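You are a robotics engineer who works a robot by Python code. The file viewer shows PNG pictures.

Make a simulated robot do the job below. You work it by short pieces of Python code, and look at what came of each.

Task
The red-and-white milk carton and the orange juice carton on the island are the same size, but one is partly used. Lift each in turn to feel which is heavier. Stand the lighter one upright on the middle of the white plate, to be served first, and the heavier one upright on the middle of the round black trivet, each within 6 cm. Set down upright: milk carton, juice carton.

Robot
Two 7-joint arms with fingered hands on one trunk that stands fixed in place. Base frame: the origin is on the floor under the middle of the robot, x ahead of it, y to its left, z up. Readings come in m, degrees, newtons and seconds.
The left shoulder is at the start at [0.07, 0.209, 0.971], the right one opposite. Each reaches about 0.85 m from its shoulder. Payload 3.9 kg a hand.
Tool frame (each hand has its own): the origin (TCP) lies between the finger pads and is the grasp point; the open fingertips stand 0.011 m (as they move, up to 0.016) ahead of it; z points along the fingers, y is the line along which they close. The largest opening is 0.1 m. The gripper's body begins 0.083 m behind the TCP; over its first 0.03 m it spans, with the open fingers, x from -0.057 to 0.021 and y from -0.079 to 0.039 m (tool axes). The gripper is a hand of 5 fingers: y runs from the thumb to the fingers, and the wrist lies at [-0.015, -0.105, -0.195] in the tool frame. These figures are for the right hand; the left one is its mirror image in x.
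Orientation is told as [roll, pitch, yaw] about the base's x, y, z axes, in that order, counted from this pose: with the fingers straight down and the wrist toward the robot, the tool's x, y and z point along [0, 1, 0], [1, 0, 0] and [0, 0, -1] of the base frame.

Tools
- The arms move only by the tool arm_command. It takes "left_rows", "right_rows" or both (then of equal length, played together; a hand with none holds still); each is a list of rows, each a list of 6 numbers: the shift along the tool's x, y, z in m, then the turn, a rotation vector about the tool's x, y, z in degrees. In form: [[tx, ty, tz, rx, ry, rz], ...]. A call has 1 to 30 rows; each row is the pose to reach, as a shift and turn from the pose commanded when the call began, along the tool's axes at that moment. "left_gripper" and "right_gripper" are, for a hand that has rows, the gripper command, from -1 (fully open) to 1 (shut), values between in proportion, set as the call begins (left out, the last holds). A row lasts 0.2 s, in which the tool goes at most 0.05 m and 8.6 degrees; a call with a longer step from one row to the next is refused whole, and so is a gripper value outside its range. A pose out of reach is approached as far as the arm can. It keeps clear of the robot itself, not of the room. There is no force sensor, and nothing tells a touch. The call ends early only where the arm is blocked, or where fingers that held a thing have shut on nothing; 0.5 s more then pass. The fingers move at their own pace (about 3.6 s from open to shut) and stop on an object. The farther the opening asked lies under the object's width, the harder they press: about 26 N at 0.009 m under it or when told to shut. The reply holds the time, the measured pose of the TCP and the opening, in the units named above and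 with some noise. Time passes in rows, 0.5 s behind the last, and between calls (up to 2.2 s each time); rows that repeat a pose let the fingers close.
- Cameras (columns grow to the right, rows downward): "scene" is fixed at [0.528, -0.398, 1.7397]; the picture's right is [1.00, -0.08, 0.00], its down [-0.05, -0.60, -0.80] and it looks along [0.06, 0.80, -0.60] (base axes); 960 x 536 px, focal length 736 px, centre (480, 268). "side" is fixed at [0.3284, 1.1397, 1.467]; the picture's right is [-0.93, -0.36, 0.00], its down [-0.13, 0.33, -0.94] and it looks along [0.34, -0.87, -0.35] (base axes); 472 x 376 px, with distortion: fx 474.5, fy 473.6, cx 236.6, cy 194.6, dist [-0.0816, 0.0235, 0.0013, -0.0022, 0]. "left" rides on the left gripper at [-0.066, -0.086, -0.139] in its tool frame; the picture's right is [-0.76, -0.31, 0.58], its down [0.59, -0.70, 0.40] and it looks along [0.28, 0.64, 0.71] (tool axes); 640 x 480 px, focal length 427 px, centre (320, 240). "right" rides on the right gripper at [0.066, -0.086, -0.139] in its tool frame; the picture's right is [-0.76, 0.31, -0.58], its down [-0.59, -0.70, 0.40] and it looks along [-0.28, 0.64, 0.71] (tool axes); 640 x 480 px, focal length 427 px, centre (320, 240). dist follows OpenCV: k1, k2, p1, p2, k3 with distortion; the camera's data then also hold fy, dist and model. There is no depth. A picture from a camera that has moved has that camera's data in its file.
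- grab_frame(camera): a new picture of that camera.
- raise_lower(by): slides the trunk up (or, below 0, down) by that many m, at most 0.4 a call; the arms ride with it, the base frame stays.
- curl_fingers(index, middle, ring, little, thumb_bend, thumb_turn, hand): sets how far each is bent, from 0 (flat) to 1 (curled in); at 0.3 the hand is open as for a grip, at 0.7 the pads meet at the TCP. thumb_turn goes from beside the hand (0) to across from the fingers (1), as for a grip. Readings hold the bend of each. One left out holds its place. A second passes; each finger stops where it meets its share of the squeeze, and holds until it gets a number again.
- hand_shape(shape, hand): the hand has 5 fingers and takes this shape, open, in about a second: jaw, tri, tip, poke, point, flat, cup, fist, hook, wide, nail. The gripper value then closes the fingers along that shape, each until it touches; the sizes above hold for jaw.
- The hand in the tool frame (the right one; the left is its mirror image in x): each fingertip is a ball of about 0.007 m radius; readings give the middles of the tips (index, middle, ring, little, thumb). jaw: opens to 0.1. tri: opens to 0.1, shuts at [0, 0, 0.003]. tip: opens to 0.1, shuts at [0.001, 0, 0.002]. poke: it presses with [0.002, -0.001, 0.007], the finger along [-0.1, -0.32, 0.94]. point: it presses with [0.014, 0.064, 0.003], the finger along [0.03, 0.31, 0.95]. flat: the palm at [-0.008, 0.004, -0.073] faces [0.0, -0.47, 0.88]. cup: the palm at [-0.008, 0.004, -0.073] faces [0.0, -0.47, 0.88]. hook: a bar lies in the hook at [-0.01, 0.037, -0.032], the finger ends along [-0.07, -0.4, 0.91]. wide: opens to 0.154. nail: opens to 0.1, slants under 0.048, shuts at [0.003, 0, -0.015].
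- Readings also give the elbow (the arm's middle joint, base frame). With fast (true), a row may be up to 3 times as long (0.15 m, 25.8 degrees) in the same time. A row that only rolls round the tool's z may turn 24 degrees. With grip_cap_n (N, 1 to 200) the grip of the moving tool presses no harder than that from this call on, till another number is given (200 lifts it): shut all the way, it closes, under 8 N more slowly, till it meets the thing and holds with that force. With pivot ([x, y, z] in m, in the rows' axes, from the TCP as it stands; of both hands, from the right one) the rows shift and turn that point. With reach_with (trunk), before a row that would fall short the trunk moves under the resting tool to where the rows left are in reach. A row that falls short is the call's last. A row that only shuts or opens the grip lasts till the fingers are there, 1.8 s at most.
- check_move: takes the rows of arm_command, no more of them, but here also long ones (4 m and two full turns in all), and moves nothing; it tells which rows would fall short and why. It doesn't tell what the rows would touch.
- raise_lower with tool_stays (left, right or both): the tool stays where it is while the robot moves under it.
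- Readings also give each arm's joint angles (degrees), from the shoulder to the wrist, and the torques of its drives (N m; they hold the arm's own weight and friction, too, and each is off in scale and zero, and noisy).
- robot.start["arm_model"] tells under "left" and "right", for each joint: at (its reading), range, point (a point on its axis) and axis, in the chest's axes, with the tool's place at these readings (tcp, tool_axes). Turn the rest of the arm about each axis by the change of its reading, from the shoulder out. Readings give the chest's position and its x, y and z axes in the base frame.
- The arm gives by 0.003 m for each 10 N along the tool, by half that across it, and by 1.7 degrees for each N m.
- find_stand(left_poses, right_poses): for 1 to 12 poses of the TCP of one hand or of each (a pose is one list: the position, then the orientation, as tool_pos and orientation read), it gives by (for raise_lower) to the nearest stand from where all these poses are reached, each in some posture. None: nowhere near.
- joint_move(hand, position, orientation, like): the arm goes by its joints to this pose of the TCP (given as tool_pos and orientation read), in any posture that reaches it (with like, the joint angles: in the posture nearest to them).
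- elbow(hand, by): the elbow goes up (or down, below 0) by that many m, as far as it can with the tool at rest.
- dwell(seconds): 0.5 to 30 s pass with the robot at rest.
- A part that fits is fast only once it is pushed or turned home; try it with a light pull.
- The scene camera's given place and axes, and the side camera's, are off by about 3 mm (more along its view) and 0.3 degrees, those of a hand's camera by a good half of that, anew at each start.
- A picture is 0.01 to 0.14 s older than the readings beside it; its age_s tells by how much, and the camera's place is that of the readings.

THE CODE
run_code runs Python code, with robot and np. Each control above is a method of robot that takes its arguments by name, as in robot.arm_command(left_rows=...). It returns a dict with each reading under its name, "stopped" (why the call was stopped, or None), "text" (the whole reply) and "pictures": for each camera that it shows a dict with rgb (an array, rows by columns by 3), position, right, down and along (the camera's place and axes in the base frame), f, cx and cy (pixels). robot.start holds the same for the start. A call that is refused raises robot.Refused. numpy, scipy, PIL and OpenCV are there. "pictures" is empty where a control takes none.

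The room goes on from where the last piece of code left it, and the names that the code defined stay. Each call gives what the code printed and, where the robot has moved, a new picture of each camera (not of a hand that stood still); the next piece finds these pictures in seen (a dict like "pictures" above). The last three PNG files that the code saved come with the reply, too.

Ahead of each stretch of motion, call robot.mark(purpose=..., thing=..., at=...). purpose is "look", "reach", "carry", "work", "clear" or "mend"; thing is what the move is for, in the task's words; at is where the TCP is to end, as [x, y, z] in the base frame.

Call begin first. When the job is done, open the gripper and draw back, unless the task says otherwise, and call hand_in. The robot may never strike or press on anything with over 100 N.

Request:
begin()

```text
The code runs in /workdir/runs/start0.
t: 0.0
left_tool_pos: [0.4445, 0.4016, 1.3136]
left_orientation: [0.1, -0.2, 24.2]
left_width: 0.0998
left_shape: jaw
left_bend: [0.3, 0.3, 0.3, 0.3, 0.3, 0.98]
left_fingertips: [[-0.0059, 0.0552, 0.0004], [0.0113, 0.0572, 0.0043], [0.0281, 0.0584, 0.0004], [0.0432, 0.054, -0.0212], [-0.0003, -0.0578, 0.0032]]
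left_joint angles: [162.6, 23.5, 41.4, 22.7, -11.0, -138.6, 59.4]
left_joint torques: [9.39, -6.54, 2.21, -1.48, -0.14, 0.38, -0.01]
left_elbow: [0.1724, 0.3026, 1.2245]
right_tool_pos: [0.3671, 0.0005, 1.3393]
right_orientation: [-0.1, -0.1, 24.1]
right_width: 0.0999
right_shape: jaw
right_bend: [0.3, 0.3, 0.3, 0.3, 0.3, 0.98]
right_fingertips: [[0.0065, 0.0548, -0.0004], [-0.0106, 0.0572, 0.0043], [-0.0281, 0.0564, -0.0002], [-0.0429, 0.0526, -0.021], [0.0004, -0.0578, 0.0022]]
right_joint angles: [167.9, 0.2, 61.6, 30.5, 19.6, -136.5, 65.6]
right_joint torques: [6.05, 4.11, 1.33, -4.38, -0.23, 0.3, -0.02]
right_elbow: [0.1462, -0.1847, 1.2518]
trunk travel left (down, up): [-0.613, 0.227]
chest position: [0.0003, 0.0013, 0.9717]
chest axes: [[1.0, 0.0, 0.0], [0.0, 1.0, 0.0], [0.0, 0.0, 1.0]]
at 0 s; pictures: scene, right, left, side
```

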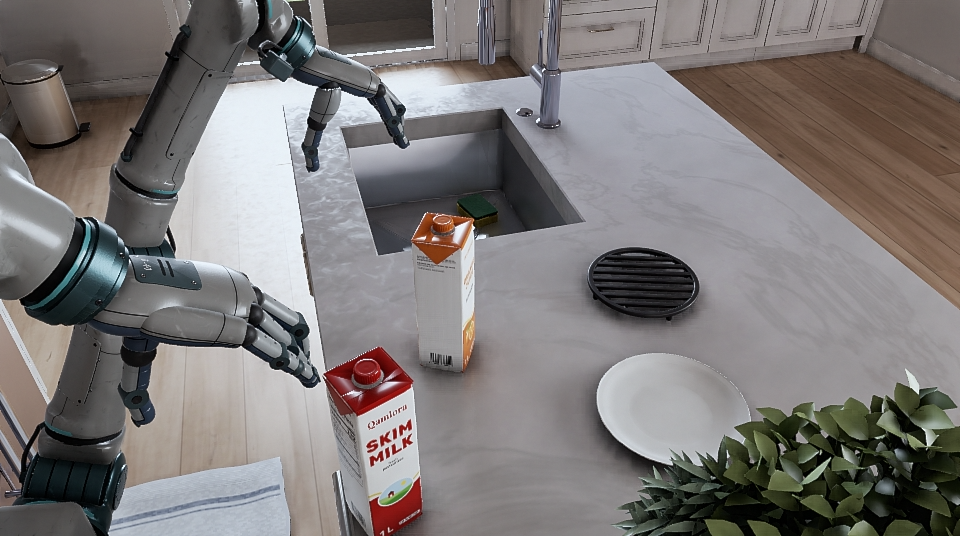

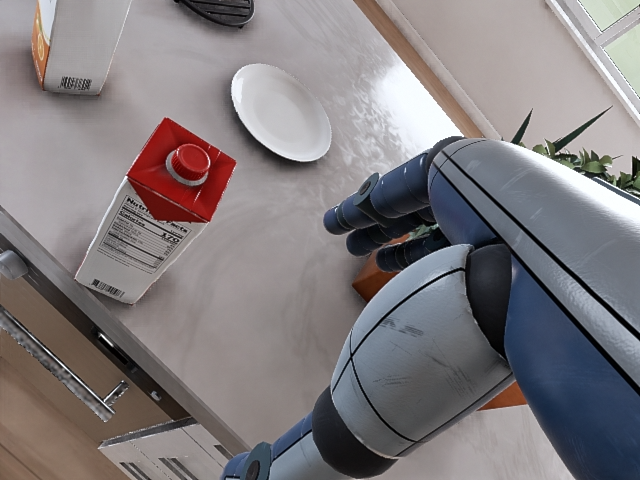

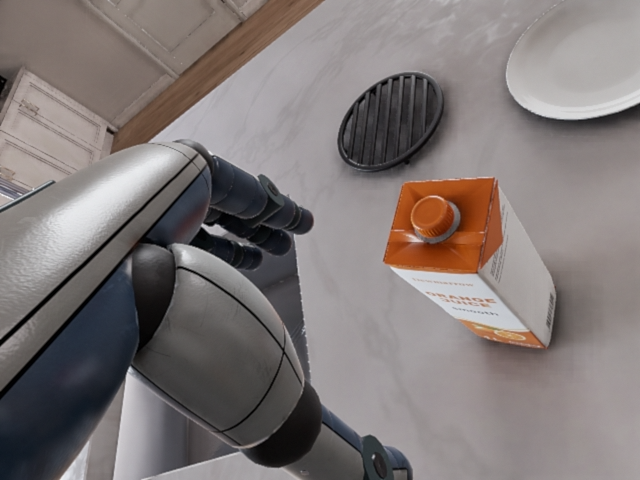

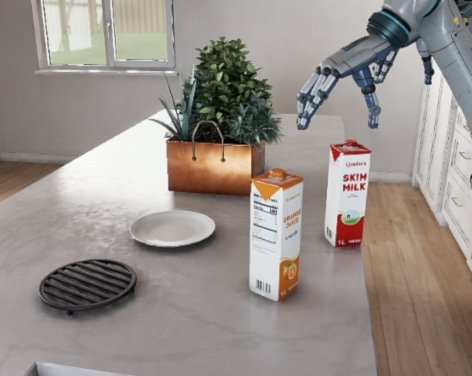

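```python
import numpy as np, json
from PIL import Image
S=robot.start
print(S.keys())
for k,v in S['pictures'].items():
    print(k,{a:(b if a!='rgb' else b.shape) for a,b in v.items()})
    Image.fromarray(v['rgb']).save(f'start_{k}.png')
print(json.dumps(S['arm_model'],default=lambda o:o.tolist()))
import os;print(os.getcwd())
```

```text
dict_keys(['stopped', 'text', 't', 'left_tool_pos', 'left_orientation', 'left_width', 'left_shape', 'left_bend', 'left_fingertips', 'left_joint angles', 'left_joint torques', 'left_elbow', 'right_tool_pos', 'right_orientation', 'right_width', 'right_shape', 'right_bend', 'right_fingertips', 'right_joint angles', 'right_joint torques', 'right_elbow', 'trunk travel left (down, up)', 'chest position', 'chest axes', 'pictures', 'arm_model'])
scene {'position': array([ 0.528 , -0.398 ,  1.7397]), 'right': array([ 0.9969, -0.0791,  0.    ]), 'down': array([-0.0477, -0.6004, -0.7982]), 'along': array([ 0.0632,  0.7957, -0.6023]), 'f': 736.3, 'cx': 480.0, 'cy': 268.0, 'age_s': 0.035, 'rgb': (536, 960, 3)}
right {'position': array([0.2623, 0.0245, 1.4788]), 'right': array([ 0.5895, -0.5657,  0.5768]), 'down': array([-0.3994, -0.8247, -0.4005]), 'along': array([ 0.7022,  0.0058, -0.712 ]), 'f': 427.2, 'cx': 320.0, 'cy': 240.0, 'age_s': 0.039, 'rgb': (480, 640, 3)}
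left {'position': array([0.3924, 0.3061, 1.4529]), 'right': array([ 0.0323, -0.8165, -0.5765]), 'down': array([-0.8822,  0.2478, -0.4004]), 'along': array([ 0.4697,  0.5216, -0.7123]), 'f': 427.2, 'cx': 320.0, 'cy': 240.0, 'age_s': 0.021, 'rgb': (480, 640, 3)}
side {'position': array([0.3284, 1.1397, 1.467 ]), 'right': array([-0.9315, -0.3637,  0.    ]), 'down': array([-0.1286,  0.3292, -0.9355]), 'along': array([ 0.3403, -0.8714, -0.3535]), 'f': 474.5, 'cx': 236.6, 'cy': 194.6, 'fy': 473.6, 'dist': array([-0.0816,  0.0235,  0.0013, -0.0022,  0.    ]), 'model': 'radial', 'age_s': 0.029, 'rgb': (376, 472, 3)}
{"left": {"at": [162.65, 23.48, 41.43, 22.7, -10.97, -138.59, 59.36], "range": [[-66.0, 170.0], [-23.0, 147.0], [-147.0, 147.0], [2.0, 144.0], [-164.0, 164.0], [-164.0, 164.0], [-172.0, 172.0]], "point": [[0.07, 0.1395, 0.0], [0.07, 0.2087, 0.0], [0.0936, 0.2432, 0.0757], [0.1724, 0.3055, 0.2531], [0.214, 0.341, 0.3506], [0.342, 0.3716, 0.5381], [0.3723, 0.3852, 0.4942]], "axis": [[0.0, -1.0, 0.0], [-0.9545, 0.0, 0.2982], [-0.2735, -0.3984, -0.8755], [0.5426, 0.6877, -0.4824], [-0.5588, -0.1333, -0.8185], [-0.6374, -0.7689, -0.0507], [-0.5506, -0.2467, 0.7975]], "slides": [false, false, false, false, false, false, false], "tcp": [0.4445, 0.4011, 0.3433], "tool_axes": [[-0.4086, 0.9127, 0.0003], [0.9127, 0.4086, 0.0019], [0.0016, 0.001, -1.0]]}, "right": {"at": [167.9, 0.22, 61.59, 30.55, 19.6, -136.49, 65.59], "range": [[-66.0, 170.0], [-23.0, 147.0], [-147.0, 147.0], [2.0, 144.0], [-164.0, 164.0], [-164.0, 164.0], [-172.0, 172.0]], "point": [[0.07, -0.1395, 0.0], [0.07, -0.2088, 0.0], [0.0881, -0.2091, 0.0845], [0.1442, -0.1838, 0.2789], [0.1805, -0.1585, 0.3816], [0.2761, -0.0569, 0.5633], [0.3063, -0.0433, 0.5194]], "axis": [[0.0, -1.0, 0.0], [0.9778, 0.0, -0.2096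], [0.2096, -0.0039, 0.9778], [-0.8596, 0.4758, 0.1862], [0.4173, 0.4436, 0.7931], [0.9956, 0.0544, 0.0763], [0.5501, 0.2469, -0.7978]], "slides": [false, false, false, false, false, false, false], "tcp": [0.3661, 0.0, 0.3684], "tool_axes": [[-0.4093, 0.9124, 0.0001], [0.9124, 0.4093, 0.0014], [0.0012, 0.0007, -1.0]]}}
/workdir/runs/start0
at 0 s; pictures: start_right.png, start_left.png, start_side.png
```

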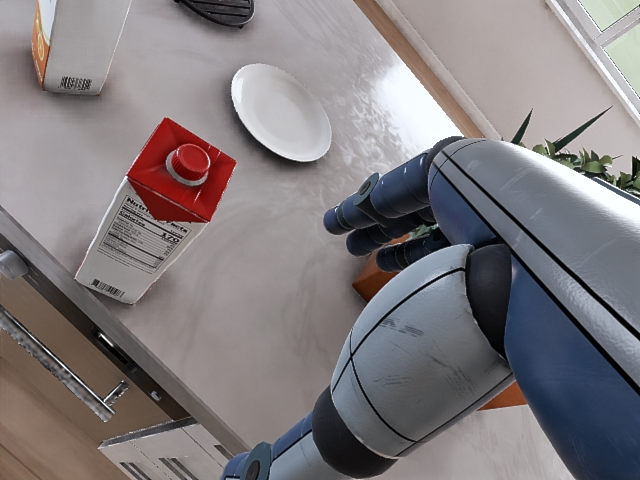

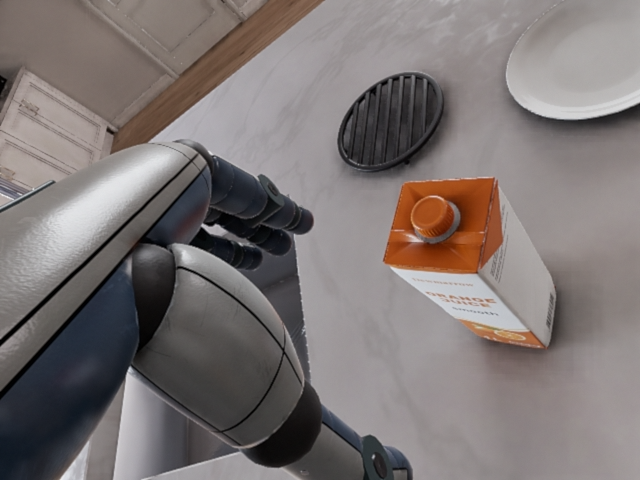

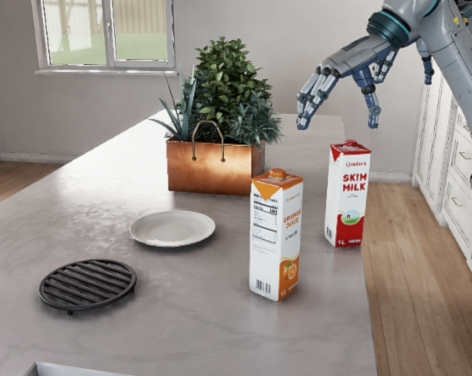

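```python
import cv2
from PIL import ImageDraw
def crop(pic,box,scale,name,step=20):
    rgb=pic['rgb'] if isinstance(pic,dict) else pic
    x0,y0,x1,y1=box
    im=Image.fromarray(rgb).crop(box).resize((int((x1-x0)*scale),int((y1-y0)*scale)),Image.BICUBIC)
    d=ImageDraw.Draw(im)
    for x in range((x0//step+1)*step,x1,step):
        d.line([((x-x0+.5)*scale,0),((x-x0+.5)*scale,8)],fill=(0,255,0)); d.text(((x-x0+.5)*scale+2,8),str(x),fill=(0,255,0))
    for y in range((y0//step+1)*step,y1,step):
        d.line([(0,(y-y0+.5)*scale),(8,(y-y0+.5)*scale)],fill=(0,255,0)); d.text((10,(y-y0+.5)*scale-5),str(y),fill=(0,255,0))
    for x in range((x0//step+1)*step,x1,step):
        for y in range((y0//step+1)*step,y1,step):
            X,Y=(x-x0+.5)*scale,(y-y0+.5)*scale
            d.ellipse([X-1,Y-1,X+1,Y+1],fill=(0,255,0))
    im.save(name)
P=S['pictures']
crop(P['scene'],(300,330,460,536),5,'a.png')
crop(P['scene'],(380,195,510,385),5,'b.png')
crop(P['right'],(60,100,260,320),4.5,'c.png')
```

```text
at 0 s; pictures: a.png, b.png, c.png
```

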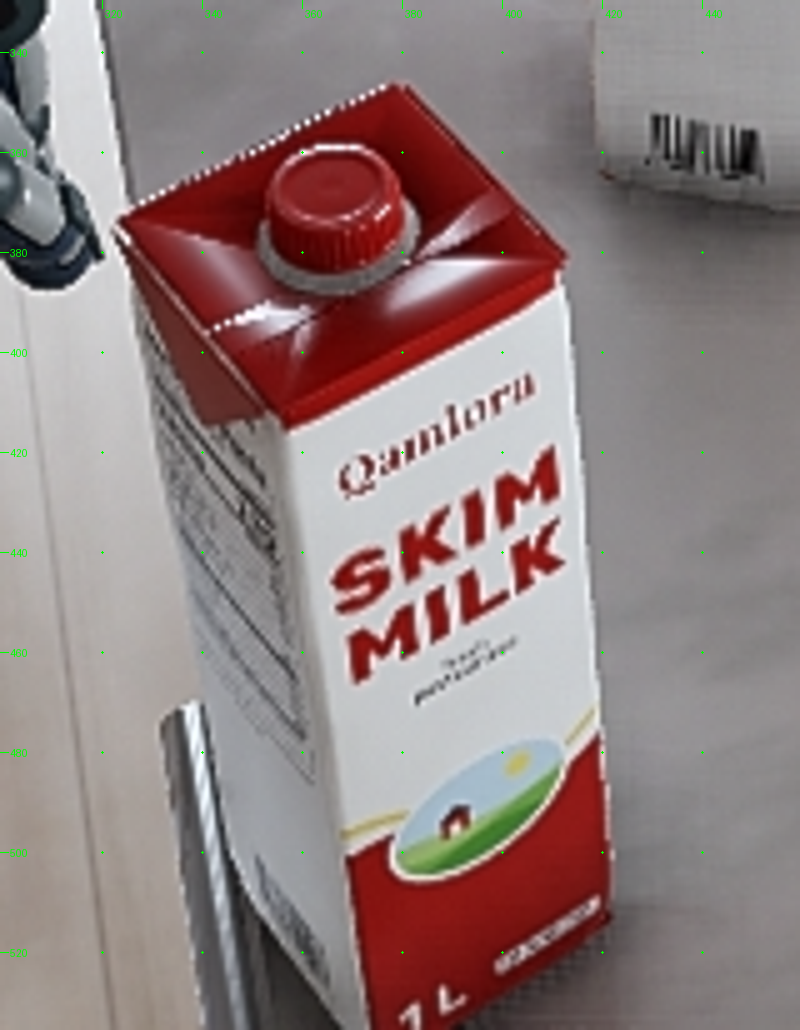

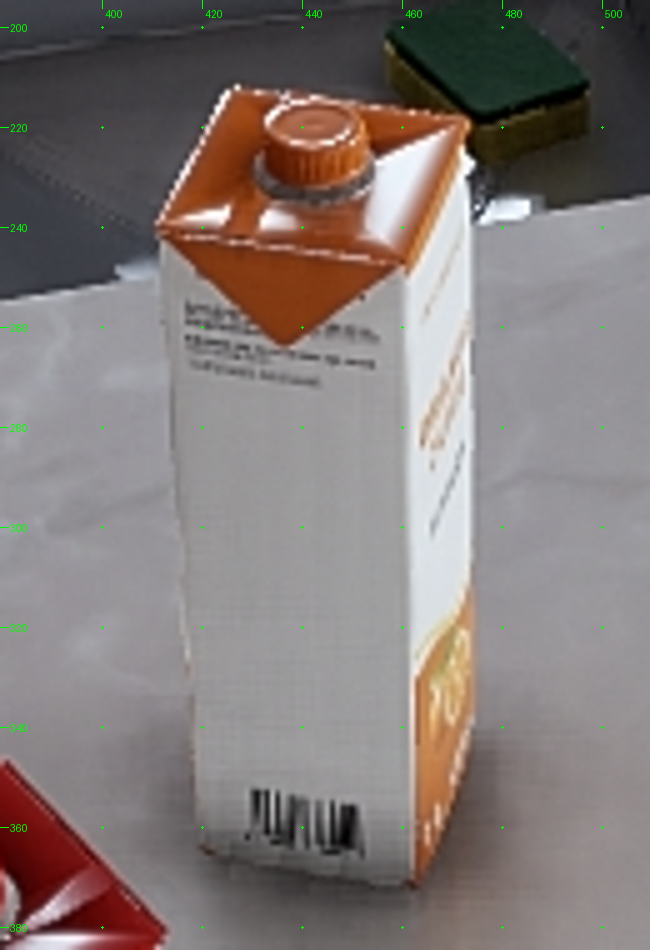

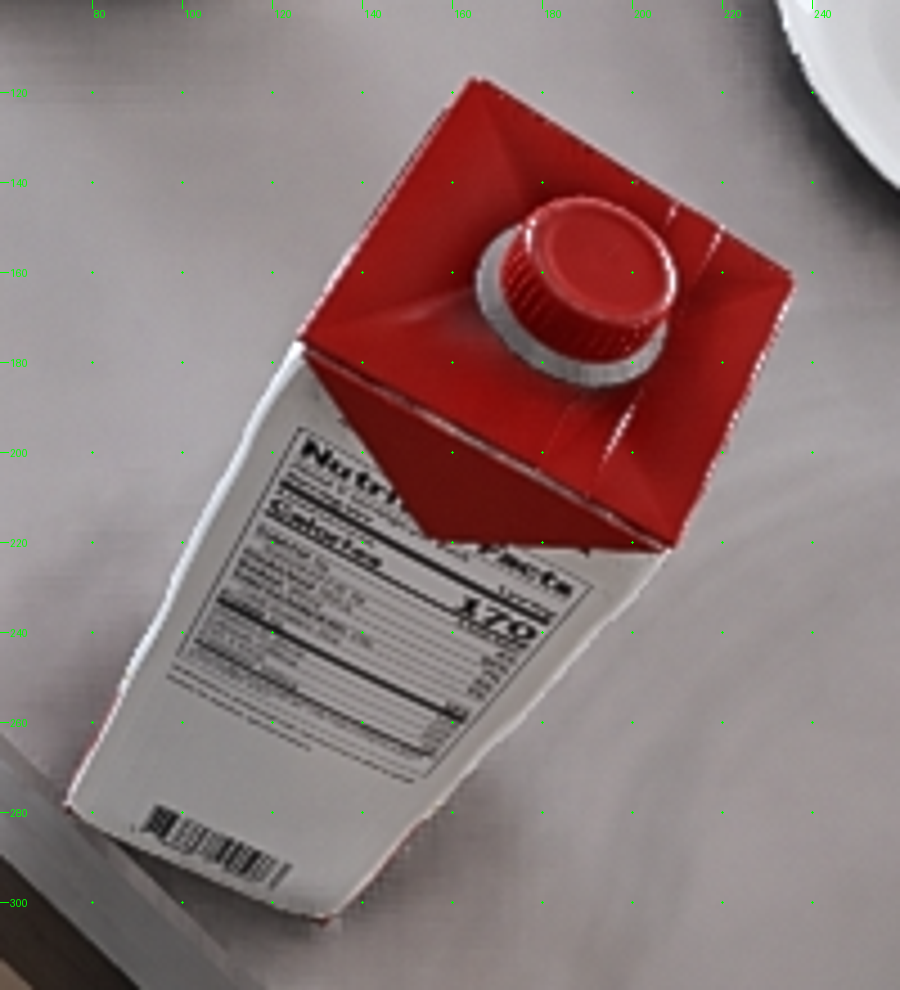

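```python
crop(P['left'],(370,160,570,360),5,'a.png')
crop(P['side'],(230,125,390,315),5,'b.png')
crop(P['scene'],(570,230,780,480),4,'c.png')
```

```text
at 0 s; pictures: a.png, b.png, c.png
```

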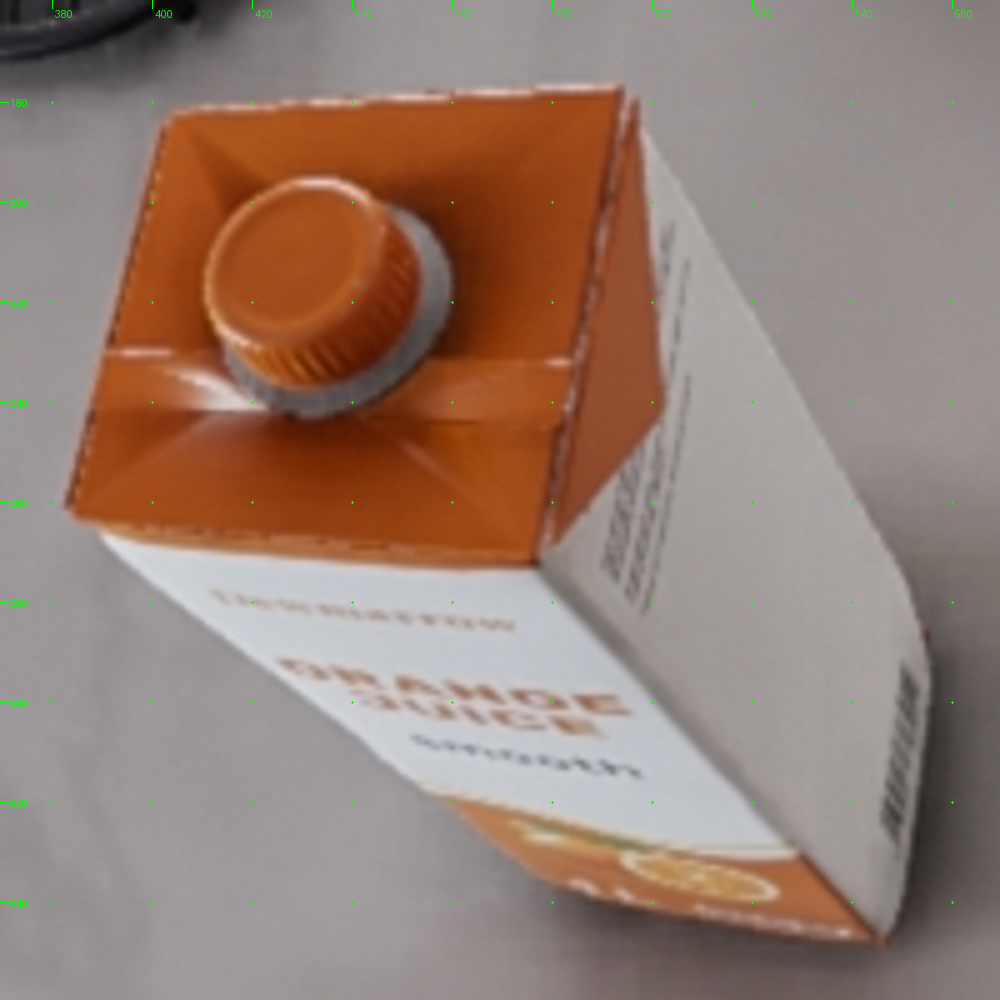

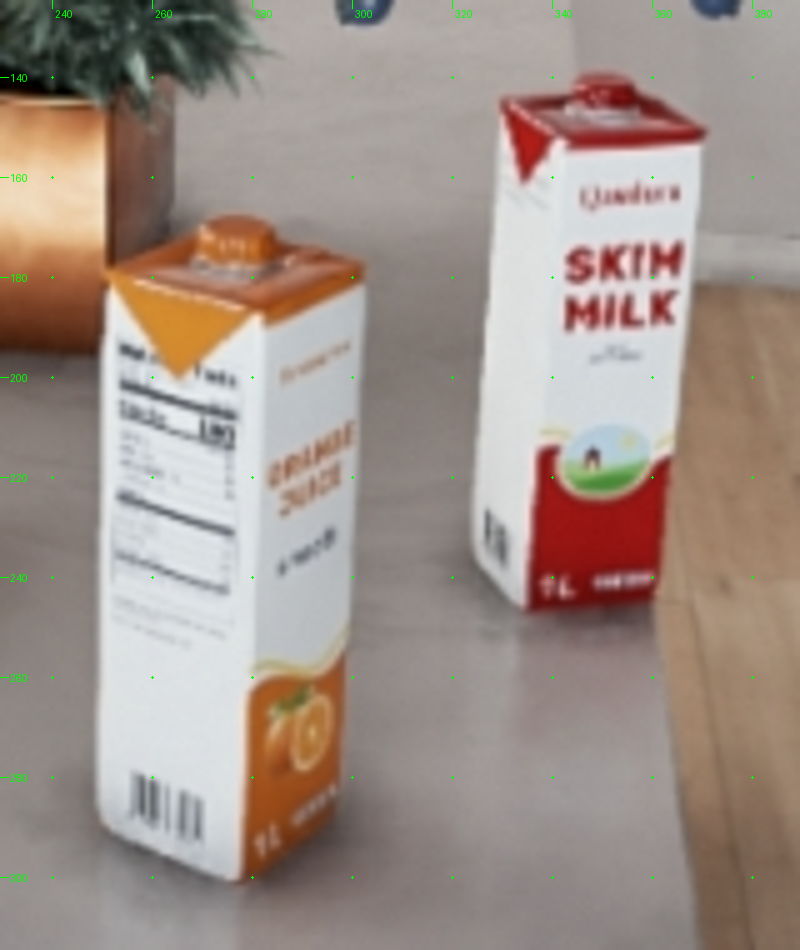

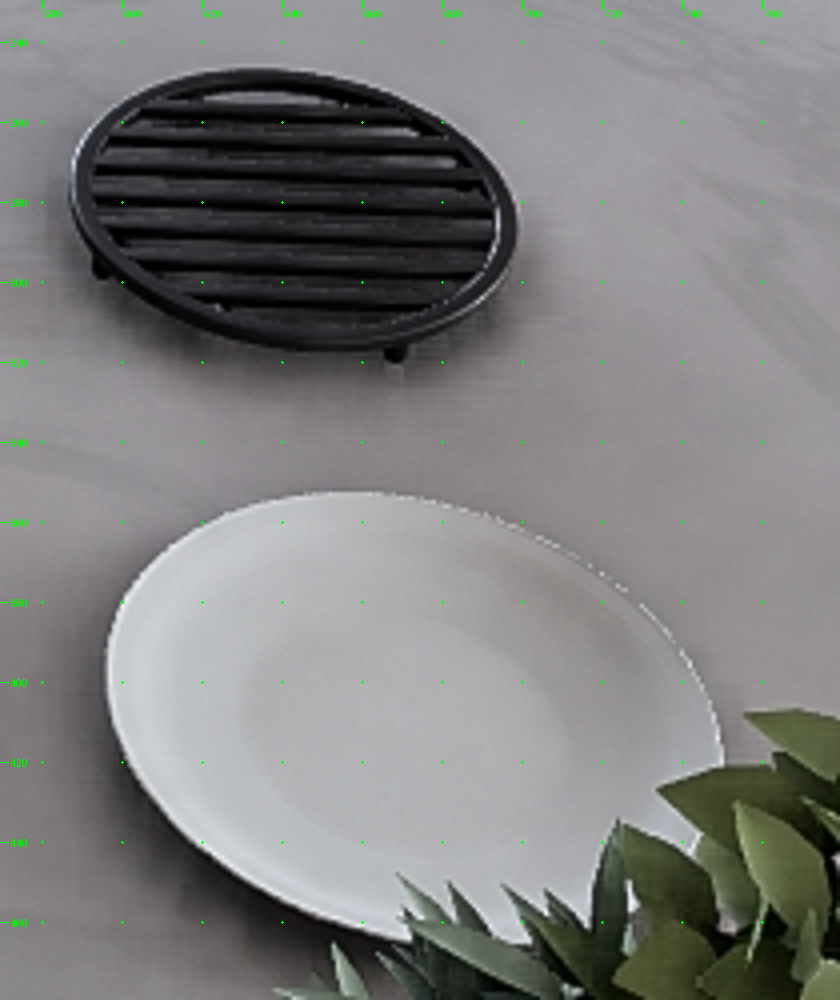

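```python
from scipy.optimize import least_squares
def ray(c,u,v):
    if 'dist' in c:
        K=np.array([[c['f'],0,c['cx']],[0,c['fy'],c['cy']],[0,0,1]])
        x,y=cv2.undistortPoints(np.array([[[u,v]]],float),K,np.array(c['dist']))[0,0]
    else: x,y=(u-c['cx'])/c['f'],(v-c['cy'])/c['f']
    d=c['along']+x*c['right']+y*c['down']
    return np.array(c['position']),d/np.linalg.norm(d)
def proj(c,p):
    q=np.asarray(p,float)-c['position']
    z=q@c['along'];x=q@c['right']/z;y=q@c['down']/z
    if 'dist' in c:
        k1,k2,p1,p2,k3=c['dist'];r2=x*x+y*y;s=1+k1*r2+k2*r2*r2+k3*r2**3
        x,y=x*s+2*p1*x*y+p2*(r2+2*x*x),y*s+p1*(r2+2*y*y)+2*p2*x*y
    return np.stack([c['cx']+c['f']*x,c['cy']+c.get('fy',c['f'])*y],-1)
def tri(obs,P=P):
    A=np.zeros((3,3));b=np.zeros(3)
    for k,(u,v) in obs.items():
        o,d=ray(P[k],u,v);M=np.eye(3)-np.outer(d,d);A+=M;b+=M@o
    p=np.linalg.solve(A,b)
    return p,{k:np.round(proj(P[k],p)-np.array(uv),1).tolist() for k,uv in obs.items()}
def onz(c,u,v,z):
    o,d=ray(c,u,v);return o+d*(z-o[2])/d[2]
np.set_printoptions(precision=4,suppress=True,linewidth=150)
pts={'mA':dict(scene=(323,374.5),right=(126,176),side=(371,150.5)),
'mB':dict(scene=(379.5,346),right=(165,116.5),side=(341.5,151.5)),
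'mC':dict(scene=(413,381),right=(236,161),side=(330,144.5)),
'mD':dict(scene=(356.5,413),right=(209,221)),
'mcap':dict(scene=(366,365.5),right=(193,157.5),side=(350.5,140.5)),
'mAb':dict(right=(74,278),side=(361,244.5)),
'jE':dict(scene=(411.5,240.5),left=(478,271),side=(302.5,177.5)),
'jF':dict(scene=(426,212),left=(382.5,261),side=(282,186.5)),
'jG':dict(scene=(473.5,218.5),left=(403,182.5),side=(251,178.5)),
'jH':dict(scene=(461,247),left=(495,176.5)),
'jcap':dict(scene=(442.5,219),left=(429,211),side=(277,170)),
'jEb':dict(scene=(420,364.5),left=(546,348),right=(44,90)),
'jHb':dict(scene=(462.5,372),left=(555,286.5),right=(99,95)),
}
T={}
for k,o in pts.items():
    T[k],e=tri(o);print(k,T[k],e)
for a,b in ['AB','BC','CD','DA']:
    d=T['m'+b]-T['m'+a];print(a,b,np.linalg.norm(d),np.degrees(np.arctan2(d[1],d[0])))
for a,b in ['EF','FG','GH','HE']:
    d=T['j'+b]-T['j'+a];print(a,b,np.linalg.norm(d),np.degrees(np.arctan2(d[1],d[0])))
crop(P['side'],(25,190,235,330),4.5,'a.png')
crop(P['left'],(320,0,640,190),3,'b.png')
crop(P['right'],(160,0,350,175),5,'c.png')
```

```text
mA [0.4122 0.142  1.2039] {'scene': [0.7, 1.2], 'right': [0.5, -2.1], 'side': [0.7, 0.0]}
mB [0.4685 0.1786 1.2051] {'scene': [1.1, 1.0], 'right': [0.1, -1.7], 'side': [0.7, 0.1]}
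mC [0.5034 0.1246 1.2045] {'scene': [1.2, 1.6], 'right': [-1.1, -1.6], 'side': [0.4, -0.3]}
mD [0.4475 0.087  1.2048] {'scene': [-0.7, 1.2], 'right': [0.4, -1.7]}
mcap [0.4577 0.1338 1.2197] {'scene': [1.2, 2.2], 'right': [-0.4, -2.9], 'side': [0.7, -0.2]}
mAb [0.4135 0.1431 0.983 ] {'right': [0.8, -0.5], 'side': [0.3, 0.2]}
jE [0.5031 0.3701 1.2045] {'scene': [0.9, 1.6], 'left': [-4.1, -2.2], 'side': [1.5, -0.2]}
jF [0.5231 0.4331 1.2064] {'scene': [1.1, 1.2], 'left': [-2.5, -0.0], 'side': [0.9, -0.3]}
jG [0.5844 0.4134 1.2059] {'scene': [0.4, 1.1], 'left': [-2.2, -0.7], 'side': [0.6, -0.1]}
jH [0.5627 0.348  1.2082] {'scene': [-0.6, 0.7], 'left': [-1.2, -1.3]}
jcap [0.544  0.3916 1.2203] {'scene': [1.2, 1.9], 'left': [-4.0, -0.4], 'side': [1.1, -0.5]}
jEb [0.5021 0.3689 0.989 ] {'scene': [-0.1, 0.7], 'left': [0.3, -0.3], 'right': [-0.5, -1.1]}
jHb [0.5618 0.3493 0.9888] {'scene': [-0.4, 0.6], 'left': [-0.3, 0.0], 'right': [0.3, -0.6]}
A B 0.06716361433735635 33.044923205370736
B C 0.06432195729809366 -57.14452589995129
C D 0.06733788580674278 -146.12929549009823
D A 0.06529514582135035 122.70275776259659
E F 0.06613559082747648 72.3860806765627
F G 0.06435974710067789 -17.839150956255764
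G H 0.06894023135858779 -108.29405933699896
H E 0.06372074627353397 159.64423324282302
at 0 s; pictures: a.png, b.png, c.png
```

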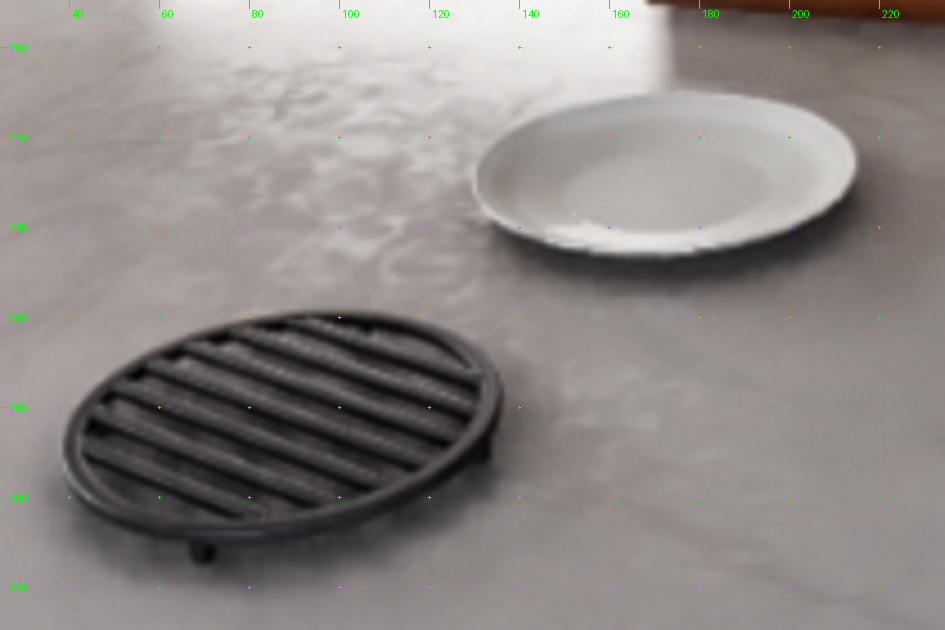

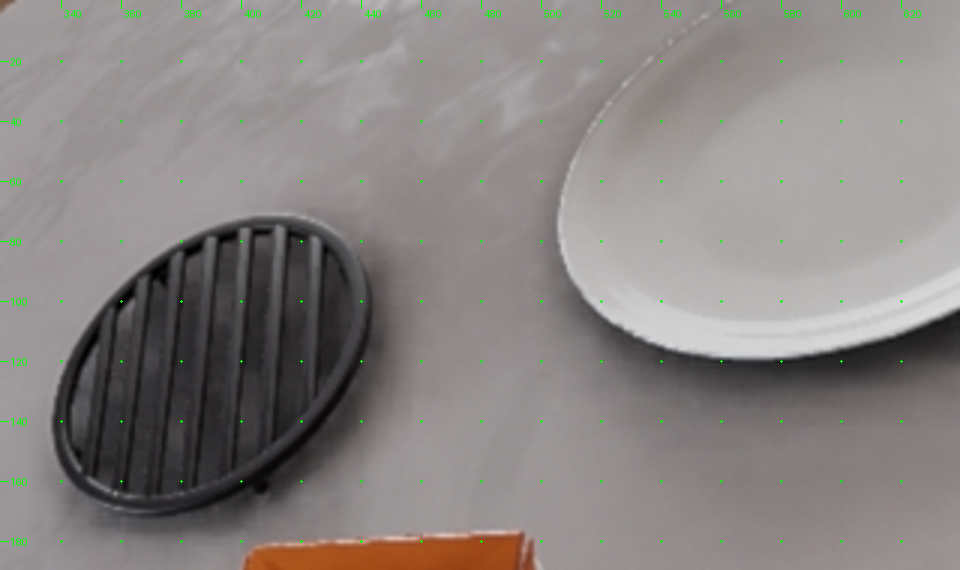

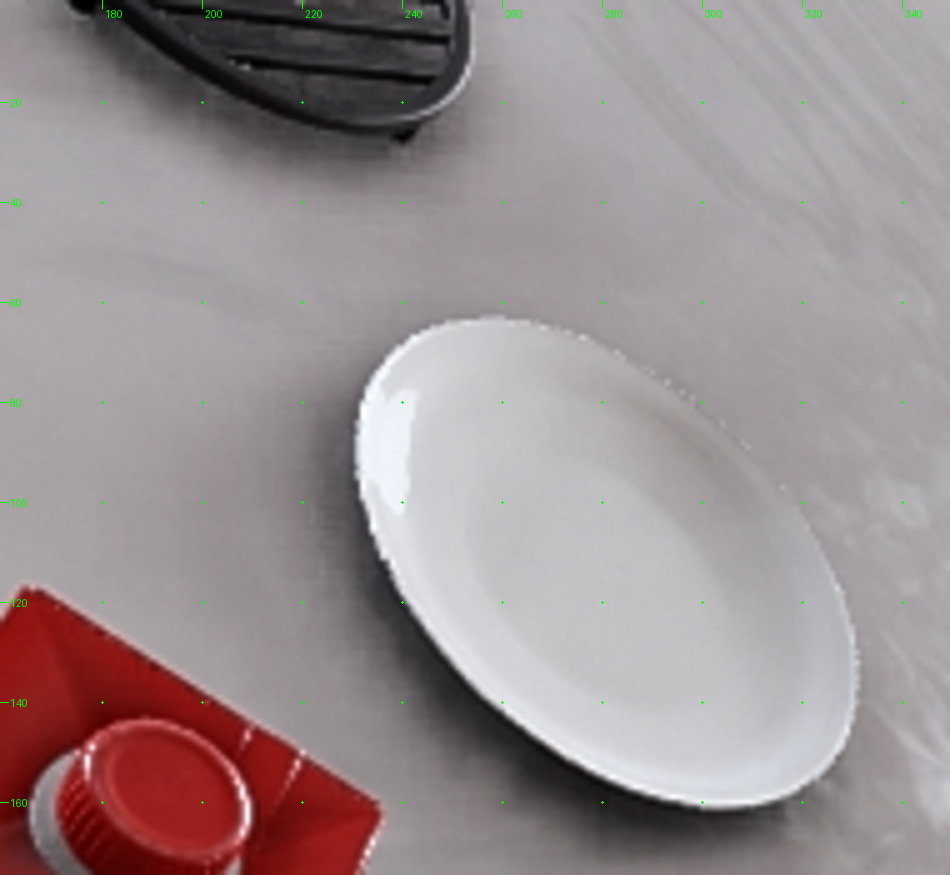

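```python
def cv(box,s,l): return [(box[0]+x/s-.5,box[1]+y/s-.5) for x,y in l]
plate={'scene':cv((570,230),4,[(106,670),(130,585),(200,525),(350,491),(500,518),(620,585),(700,680),(724,760),(135,775),(210,860),(320,918),(400,941)]),
'side':cv((25,190),4.5,[(473,185),(520,126),(600,99),(690,91),(790,107),(857,162),(810,216),(720,247),(640,254),(540,240)]),
'left':cv((320,0),3,[(710,12),(630,80),(575,160),(558,225),(580,295),(650,343),(750,359),(860,345),(955,312)]),
'right':cv((160,0),5,[(355,450),(380,365),(490,317),(600,345),(720,420),(820,545),(859,670),(820,770),(720,809),(600,780),(480,695),(390,575)])}
triv={'scene':cv((570,230),4,[(70,185),(110,112),(180,78),(260,67),(380,88),(470,145),(518,225),(480,300),(420,335),(330,351),(220,333),(120,275)]),
'side':cv((25,190),4.5,[(63,450),(110,380),(220,328),(340,310),(450,335),(503,400),(460,470),(370,517),(240,542),(120,520)]),
'left':cv((320,0),3,[(53,420),(85,325),(170,245),(270,214),(345,240),(371,305),(345,385),(290,450),(220,498),(150,513),(80,490)])}
def fitc(obs,x0):
    def res(x):
        r=[]
        for k,l in obs.items():
            for u,v in l:
                p=onz(P[k],u,v,x[2]);r.append(np.linalg.norm(p[:2]-x[:2])-x[3])
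        return r
    s=least_squares(res,x0);return s.x,np.std(s.fun)
print('plate',fitc(plate,[.85,.2,1,.1]));print('triv',fitc(triv,[.9,.5,1,.09]))
for nm,ob in (('plate',plate),('triv',triv)):
  for k in ob:
    for z in (1.0,1.01):
        pp=np.array([onz(P[k],u,v,z) for u,v in ob[k]])
        s=least_squares(lambda x:np.linalg.norm(pp[:,:2]-x[:2],axis=1)-x[2],[.85,.3,.1]);print(nm,k,z,s.x)
# trivet feet
print(tri(dict(scene=cv((570,230),4,[(395,361)])[0],right=cv((160,0),5,[(403,141)])[0])))
print(tri(dict(scene=cv((570,230),4,[(101,276)])[0],left=cv((320,0),3,[(262,490)])[0],side=cv((25,190),4.5,[(481,461)])[0])))
# plate's inner floor
inner={'scene':cv((570,230),4,[(240,700),(290,635),(400,616),(510,660),(570,750),(520,810),(420,828),(300,790)]),
'right':cv((160,0),5,[(468,540),(500,470),(570,463),(660,510),(735,620),(720,690),(640,705),(530,650)]),
'left':cv((320,0),3,[(683,200),(730,120),(820,70),(700,255),(790,277),(900,250)])}
print('inner',fitc(inner,[.85,.2,1,.05]))
# counter's edge, planter
for uv in [(284,106),(305,250),(322,370)]: print(onz(P['scene'],*uv,0.987))
for uv in [(0,208),(130,332),(250,450)]: print(onz(P['right'],*uv,0.987))
for uv in [(168,190),(251,196),(362,260),(374,370)]: print(onz(P['side'],*uv,0.987))
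print(onz(P['right'],352,285,.987))
```

```text
plate (array([0.8357, 0.2495, 1.0046, 0.1003]), np.float64(0.0017692451111692333))
triv (array([0.8673, 0.5238, 1.0012, 0.0909]), np.float64(0.002399029803228992))
plate scene 1.0 [0.8371 0.256  0.1011]
plate scene 1.01 [0.833  0.2472 0.0997]
plate side 1.0 [0.8425 0.242  0.1013]
plate side 1.01 [0.8314 0.2612 0.0991]
plate left 1.0 [0.839  0.246  0.1012]
plate left 1.01 [0.8291 0.2474 0.099 ]
plate right 1.0 [0.8417 0.2506 0.1019]
plate right 1.01 [0.8296 0.2459 0.0998]
triv scene 1.0 [0.8675 0.5273 0.0915]
triv scene 1.01 [0.863  0.5148 0.0903]
triv side 1.0 [0.8686 0.5235 0.0905]
triv side 1.01 [0.857  0.5367 0.0886]
triv left 1.0 [0.8692 0.5207 0.0909]
triv left 1.01 [0.8587 0.516  0.0889]
(array([0.8862, 0.4364, 0.9895]), {'scene': [-0.0, 0.5], 'right': [0.0, -0.5]})
(array([0.7867, 0.5012, 0.9844]), {'scene': [1.1, 0.9], 'left': [-1.9, 0.1], 'side': [1.1, -0.0]})
inner (array([0.8323, 0.249 , 0.9954, 0.0518]), np.float64(0.0033744936411965144))
[0.1899 1.2759 0.987 ]
[0.3051 0.6729 0.987 ]
[0.3619 0.3723 0.987 ]
[0.3906 0.2414 0.987 ]
[0.4274 0.0617 0.987 ]
[ 0.4629 -0.1259  0.987 ]
[ 0.9923 -0.006   0.987 ]
[ 0.7483 -0.0479  0.987 ]
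[0.4019 0.224  0.987 ]
[0.3398 0.5585 0.987 ]
[ 0.7495 -0.0609  0.987 ]
at 0 s; pictures: none, as the robot has not moved
```

```python
from scipy.spatial.transform import Rotation as Ro, Slerp
R0=np.array([[0,1,0],[1,0,0],[0,0,-1.]]).T
def ori2R(o): return Ro.from_euler('xyz',o,degrees=True).as_matrix()@R0
def R2ori(R): return Ro.from_matrix(R@R0.T).as_euler('xyz',degrees=True)
AM=S['arm_model']
def fk(hand,q,chest):
    m=AM[hand];R=np.eye(3);t=np.zeros(3);ps=[];ax=[]
    for i in range(7):
        p=np.array(m['point'][i]);a=np.array(m['axis'][i]);a=a/np.linalg.norm(a)
        ps.append(R@p+t+chest);ax.append(R@a)
        Ri=Ro.from_rotvec(a*np.radians(q[i]-m['at'][i])).as_matrix()
        t=t+R@(p-Ri@p);R=R@Ri
    return R@np.array(m['tcp'])+t+chest,R@np.array(m['tool_axes']).T,np.array(ps),np.array(ax)
print(ori2R(S['left_orientation']),fk('left',S['left_joint angles'],np.array(S['chest position']))[:2])
def sideR(psi,th):
    p,t=np.radians([psi,th])
    z=np.array([np.cos(p)*np.cos(t),np.sin(p)*np.cos(t),-np.sin(t)]);y=np.array([-np.sin(p),np.cos(p),0])
    return np.stack([np.cross(y,z),y,z],1)
def ik(hand,p,R,chest,q0,w=0.002):
    lo,hi=np.array(AM[hand]['range']).T
    def res(q):
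        a,b,_,_=fk(hand,q,chest)
        return np.r_[(a-p)*10,Ro.from_matrix(b@R.T).as_rotvec()*2,w*np.radians(q-q0)*10]
    s=least_squares(res,np.clip(q0,lo+.01,hi-.01),bounds=(lo,hi))
    return s.x,np.linalg.norm(s.fun[:3])/10,np.degrees(np.linalg.norm(s.fun[3:6])/2)
milk=np.mean([T['m'+k] for k in 'ABCD'],0);juice=np.mean([T['j'+k] for k in 'EFGH'],0);print(milk,juice)
def rows_from(p0,R_0,poses):
    return [list(map(float,np.r_[R_0.T@(p-p0),Ro.from_matrix(R_0.T@R).as_rotvec(degrees=True)])) for p,R in poses]
pL=np.array(S['left_tool_pos']);RL=ori2R(S['left_orientation'])
Rg=sideR(-18.5,12);pg=np.r_[juice[:2],1.15];pp=pg-0.08*Rg[:,2]
print(Ro.from_matrix(RL.T@Rg).as_rotvec(degrees=True),R2ori(Rg))
r=robot.check_move(left_rows=rows_from(pL,RL,[(pp,Rg),(pg,Rg)]));print(r)
print(robot.find_stand(left_poses=[list(map(float,np.r_[0.855,0.519,1.17,R2ori(sideR(-7,12))]))]))
rs=[robot.grab_frame(camera='side') for i in range(6)]
print(rs[0].keys());print(rs[0]['text'])
```

```text
[[-0.4099  0.9121  0.0025]
 [ 0.9121  0.4099  0.003 ]
 [ 0.0017  0.0035 -1.    ]] (array([0.445 , 0.4028, 1.3146]), array([[-0.41  ,  0.9121,  0.0005],
       [ 0.9121,  0.41  ,  0.0008],
       [ 0.0006,  0.0008, -1.    ]]))
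[0.4579 0.133  1.2046] [0.5433 0.3912 1.2062]
[-31.8809 -73.2487 -39.763 ] [-78.    0.   71.5]
{'stopped': None, 'text': 'every row is in reach\nleft fingertips at the last pose, as now bent (base frame): [[0.562, 0.442, 1.156], [0.563, 0.444, 1.139], [0.556, 0.447, 1.123], [0.532, 0.451, 1.113], [0.527, 0.334, 1.15]]', 'every row is in reach': '', 'left fingertips at the last pose, as now bent (base frame)': [[0.562, 0.442, 1.156], [0.563, 0.444, 1.139], [0.556, 0.447, 1.123], [0.532, 0.451, 1.113], [0.527, 0.334, 1.15]], 'pictures': {}}
{'stopped': None, 'text': 'by: None', 'by': None, 'pictures': {}}
dict_keys(['stopped', 'text', 'taken', 'pictures'])
taken
at 0 s; pictures: scene, side
```

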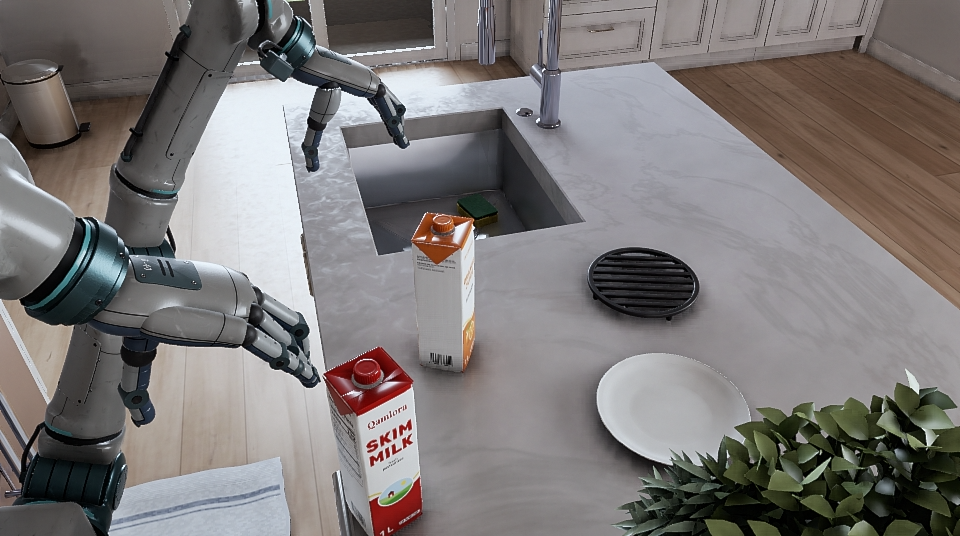

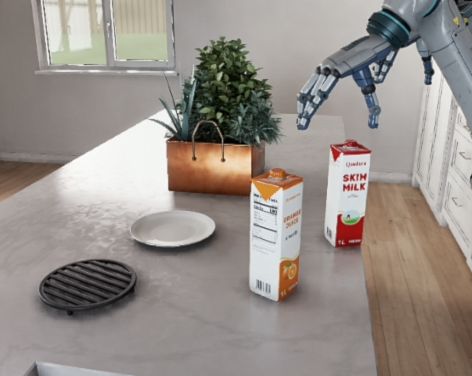

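```python
import time
TR=np.array([0.867,0.524]);PL=np.array([0.835,0.2495])
sh=np.array([0.07,0.21]);u=(TR-sh)/np.linalg.norm(TR-sh);print(np.linalg.norm(TR-sh))
def fs(p,R,hand='left'):
    return robot.find_stand(**{hand+'_poses':[list(map(float,np.r_[p,R2ori(R)]))]})['by']
t0=time.time()
for th in (0,12,25):
  for psi in (-20,-7,5):
    out=[]
    for back in (0.01,0.015,0.02,0.03,0.04,0.05):
        b=fs(np.r_[TR-back*u,1.16],sideR(psi,th))
        if b is not None: out=(back,b);break
    q,e,ea=ik('left',np.r_[TR,1.16],sideR(psi,th),np.array([0,0.001,1.19]),np.array([90,30,40,30,0,-30,0.]),w=1e-4)
    print(th,psi,out,np.round(q),round(e,4),round(ea,2),round(time.time()-t0))
```

```text
0.8566241883113037
0 -20 (0.05, 0.2) [ 91.  29.  34.  11. -69.  10. 118.] 0.0149 1.42 3
0 -7 (0.04, 0.2) [89. 27. 64. 11. -2. 16. 20.] 0.0087 0.36 5
0 5 (0.05, 0.2) [88. 23. 69. 11.  3. 33.  3.] 0.0138 1.22 8
12 -20 (0.05, 0.2) [95. 29. 31. 11. 10. -7. 42.] 0.0144 1.32 11
12 -7 (0.05, 0.2) [ 92.  27.  68.  11.  44.  18. -38.] 0.0082 0.27 14
12 5 (0.05, 0.2) [ 93.  23.  58.  11.  36.  33. -26.] 0.0135 1.16 17
25 -20 [] [ 99.  27.  26.  11. -21. -19.  75.] 0.0205 2.54 18
25 -7 [] [ 99.  19. -22.  11.  -6. -22. 112.] 0.0166 1.74 19
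25 5 [] [ 99.  20.  22.  11.  89.  36. -52.] 0.0217 2.8 20
at 0 s; pictures: scene, side
```

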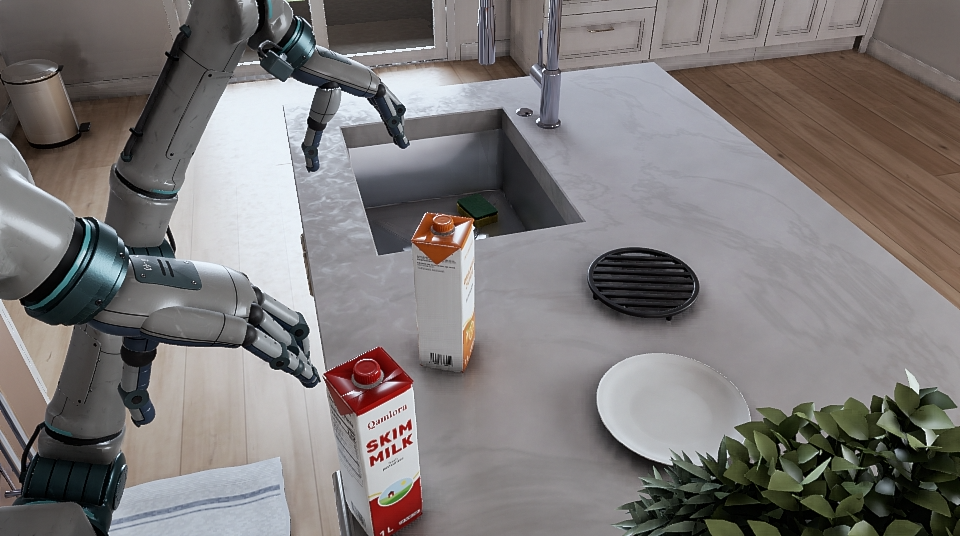

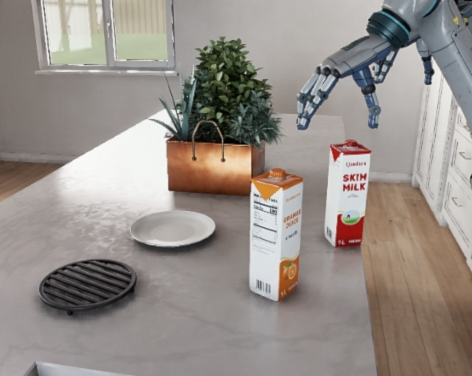

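```python
dz=-0.2
for th in (0,10):
  Rg=sideR(-18.5,th);pg=np.r_[juice[:2],1.15]
  for psi in (-7,):
    for back in (0.005,0.01,0.015,0.02,0.025,0.03,0.04):
        poses=[(pg-0.08*Rg[:,2],Rg),(pg,Rg),(pg+[0,0,dz+.05],Rg),(np.r_[TR-back*u,1.19+dz],sideR(psi,th)),(np.r_[TR-back*u,1.16+dz],sideR(psi,th))]
        r=robot.check_move(left_rows=rows_from(pL,RL,poses));print(th,psi,back,r['text'].split('left fingertips')[0])
```

```text
0 -7 0.005 left hand would fall short: row 4, 5 (row 4: joint 1, 7 at its end (1 is at the shoulder); short by 0.28 m and 10.0 degrees; no clear posture reaches the last pose from here; with reach_with the robot looks for a place from which the rows are in reach)

0 -7 0.01 left hand would fall short: row 4, 5 (row 4: joint 1, 7 at its end (1 is at the shoulder); short by 0.275 m and 10.0 degrees; another posture of the arm reaches the last pose; with reach_with the robot looks for a place from which the rows are in reach)

0 -7 0.015 left hand would fall short: row 4, 5 (row 4: joint 1, 7 at its end (1 is at the shoulder); short by 0.27 m and 10.0 degrees; another posture of the arm reaches the last pose; with reach_with the robot looks for a place from which the rows are in reach)

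0 -7 0.02 left hand would fall short: row 4, 5 (row 4: joint 1, 7 at its end (1 is at the shoulder); short by 0.265 m and 10.0 degrees; another posture of the arm reaches the last pose; with reach_with the robot looks for a place from which the rows are in reach)

0 -7 0.025 left hand would fall short: row 4, 5 (row 4: joint 1, 7 at its end (1 is at the shoulder); short by 0.26 m and 10.0 degrees; another posture of the arm reaches the last pose; with reach_with the robot looks for a place from which the rows are in reach)

0 -7 0.03 left hand would fall short: row 4, 5 (row 4: joint 1, 7 at its end (1 is at the shoulder); short by 0.254 m and 10.0 degrees; another posture of the arm reaches the last pose; with reach_with the robot looks for a place from which the rows are in reach)

0 -7 0.04 left hand would fall short: row 4, 5 (row 4: joint 1, 7 at its end (1 is at the shoulder); short by 0.245 m and 10.0 degrees; another posture of the arm reaches the last pose; with reach_with the robot looks for a place from which the rows are in reach)

10 -7 0.005 left hand would fall short: row 4, 5 (row 4: joint 7 at its end (1 is at the shoulder); short by 0.257 m and 9.0 degrees; no clear posture reaches the last pose from here; with reach_with the robot looks for a place from which the rows are in reach)

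10 -7 0.01 left hand would fall short: row 4 (row 4: joint 7 at its end (1 is at the shoulder); short by 0.245 m and 9.0 degrees; another posture of the arm reaches the last pose; with reach_with the robot looks for a place from which the rows are in reach)

10 -7 0.015 left hand would fall short: row 4 (row 4: joint 7 at its end (1 is at the shoulder); short by 0.241 m and 9.0 degrees; another posture of the arm reaches the last pose; with reach_with the robot looks for a place from which the rows are in reach)

10 -7 0.02 left hand would fall short: row 4, 5 (row 4: joint 7 at its end (1 is at the shoulder); short by 0.243 m and 9.0 degrees; another posture of the arm reaches the last pose; with reach_with the robot looks for a place from which the rows are in reach)

10 -7 0.025 left hand would fall short: row 4, 5 (row 4: joint 7 at its end (1 is at the shoulder); short by 0.238 m and 9.0 degrees; another posture of the arm reaches the last pose; with reach_with the robot looks for a place from which the rows are in reach)

10 -7 0.03 left hand would fall short: row 4, 5 (row 4: joint 1, 7 at its end (1 is at the shoulder); short by 0.231 m and 9.0 degrees; another posture of the arm reaches the last pose; with reach_with the robot looks for a place from which the rows are in reach)

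10 -7 0.04 left hand would fall short: row 4 (row 4: joint 7 at its end (1 is at the shoulder); short by 0.213 m and 9.0 degrees; another posture of the arm reaches the last pose; with reach_with the robot looks for a place from which the rows are in reach)
at 0 s; pictures: scene, side
```

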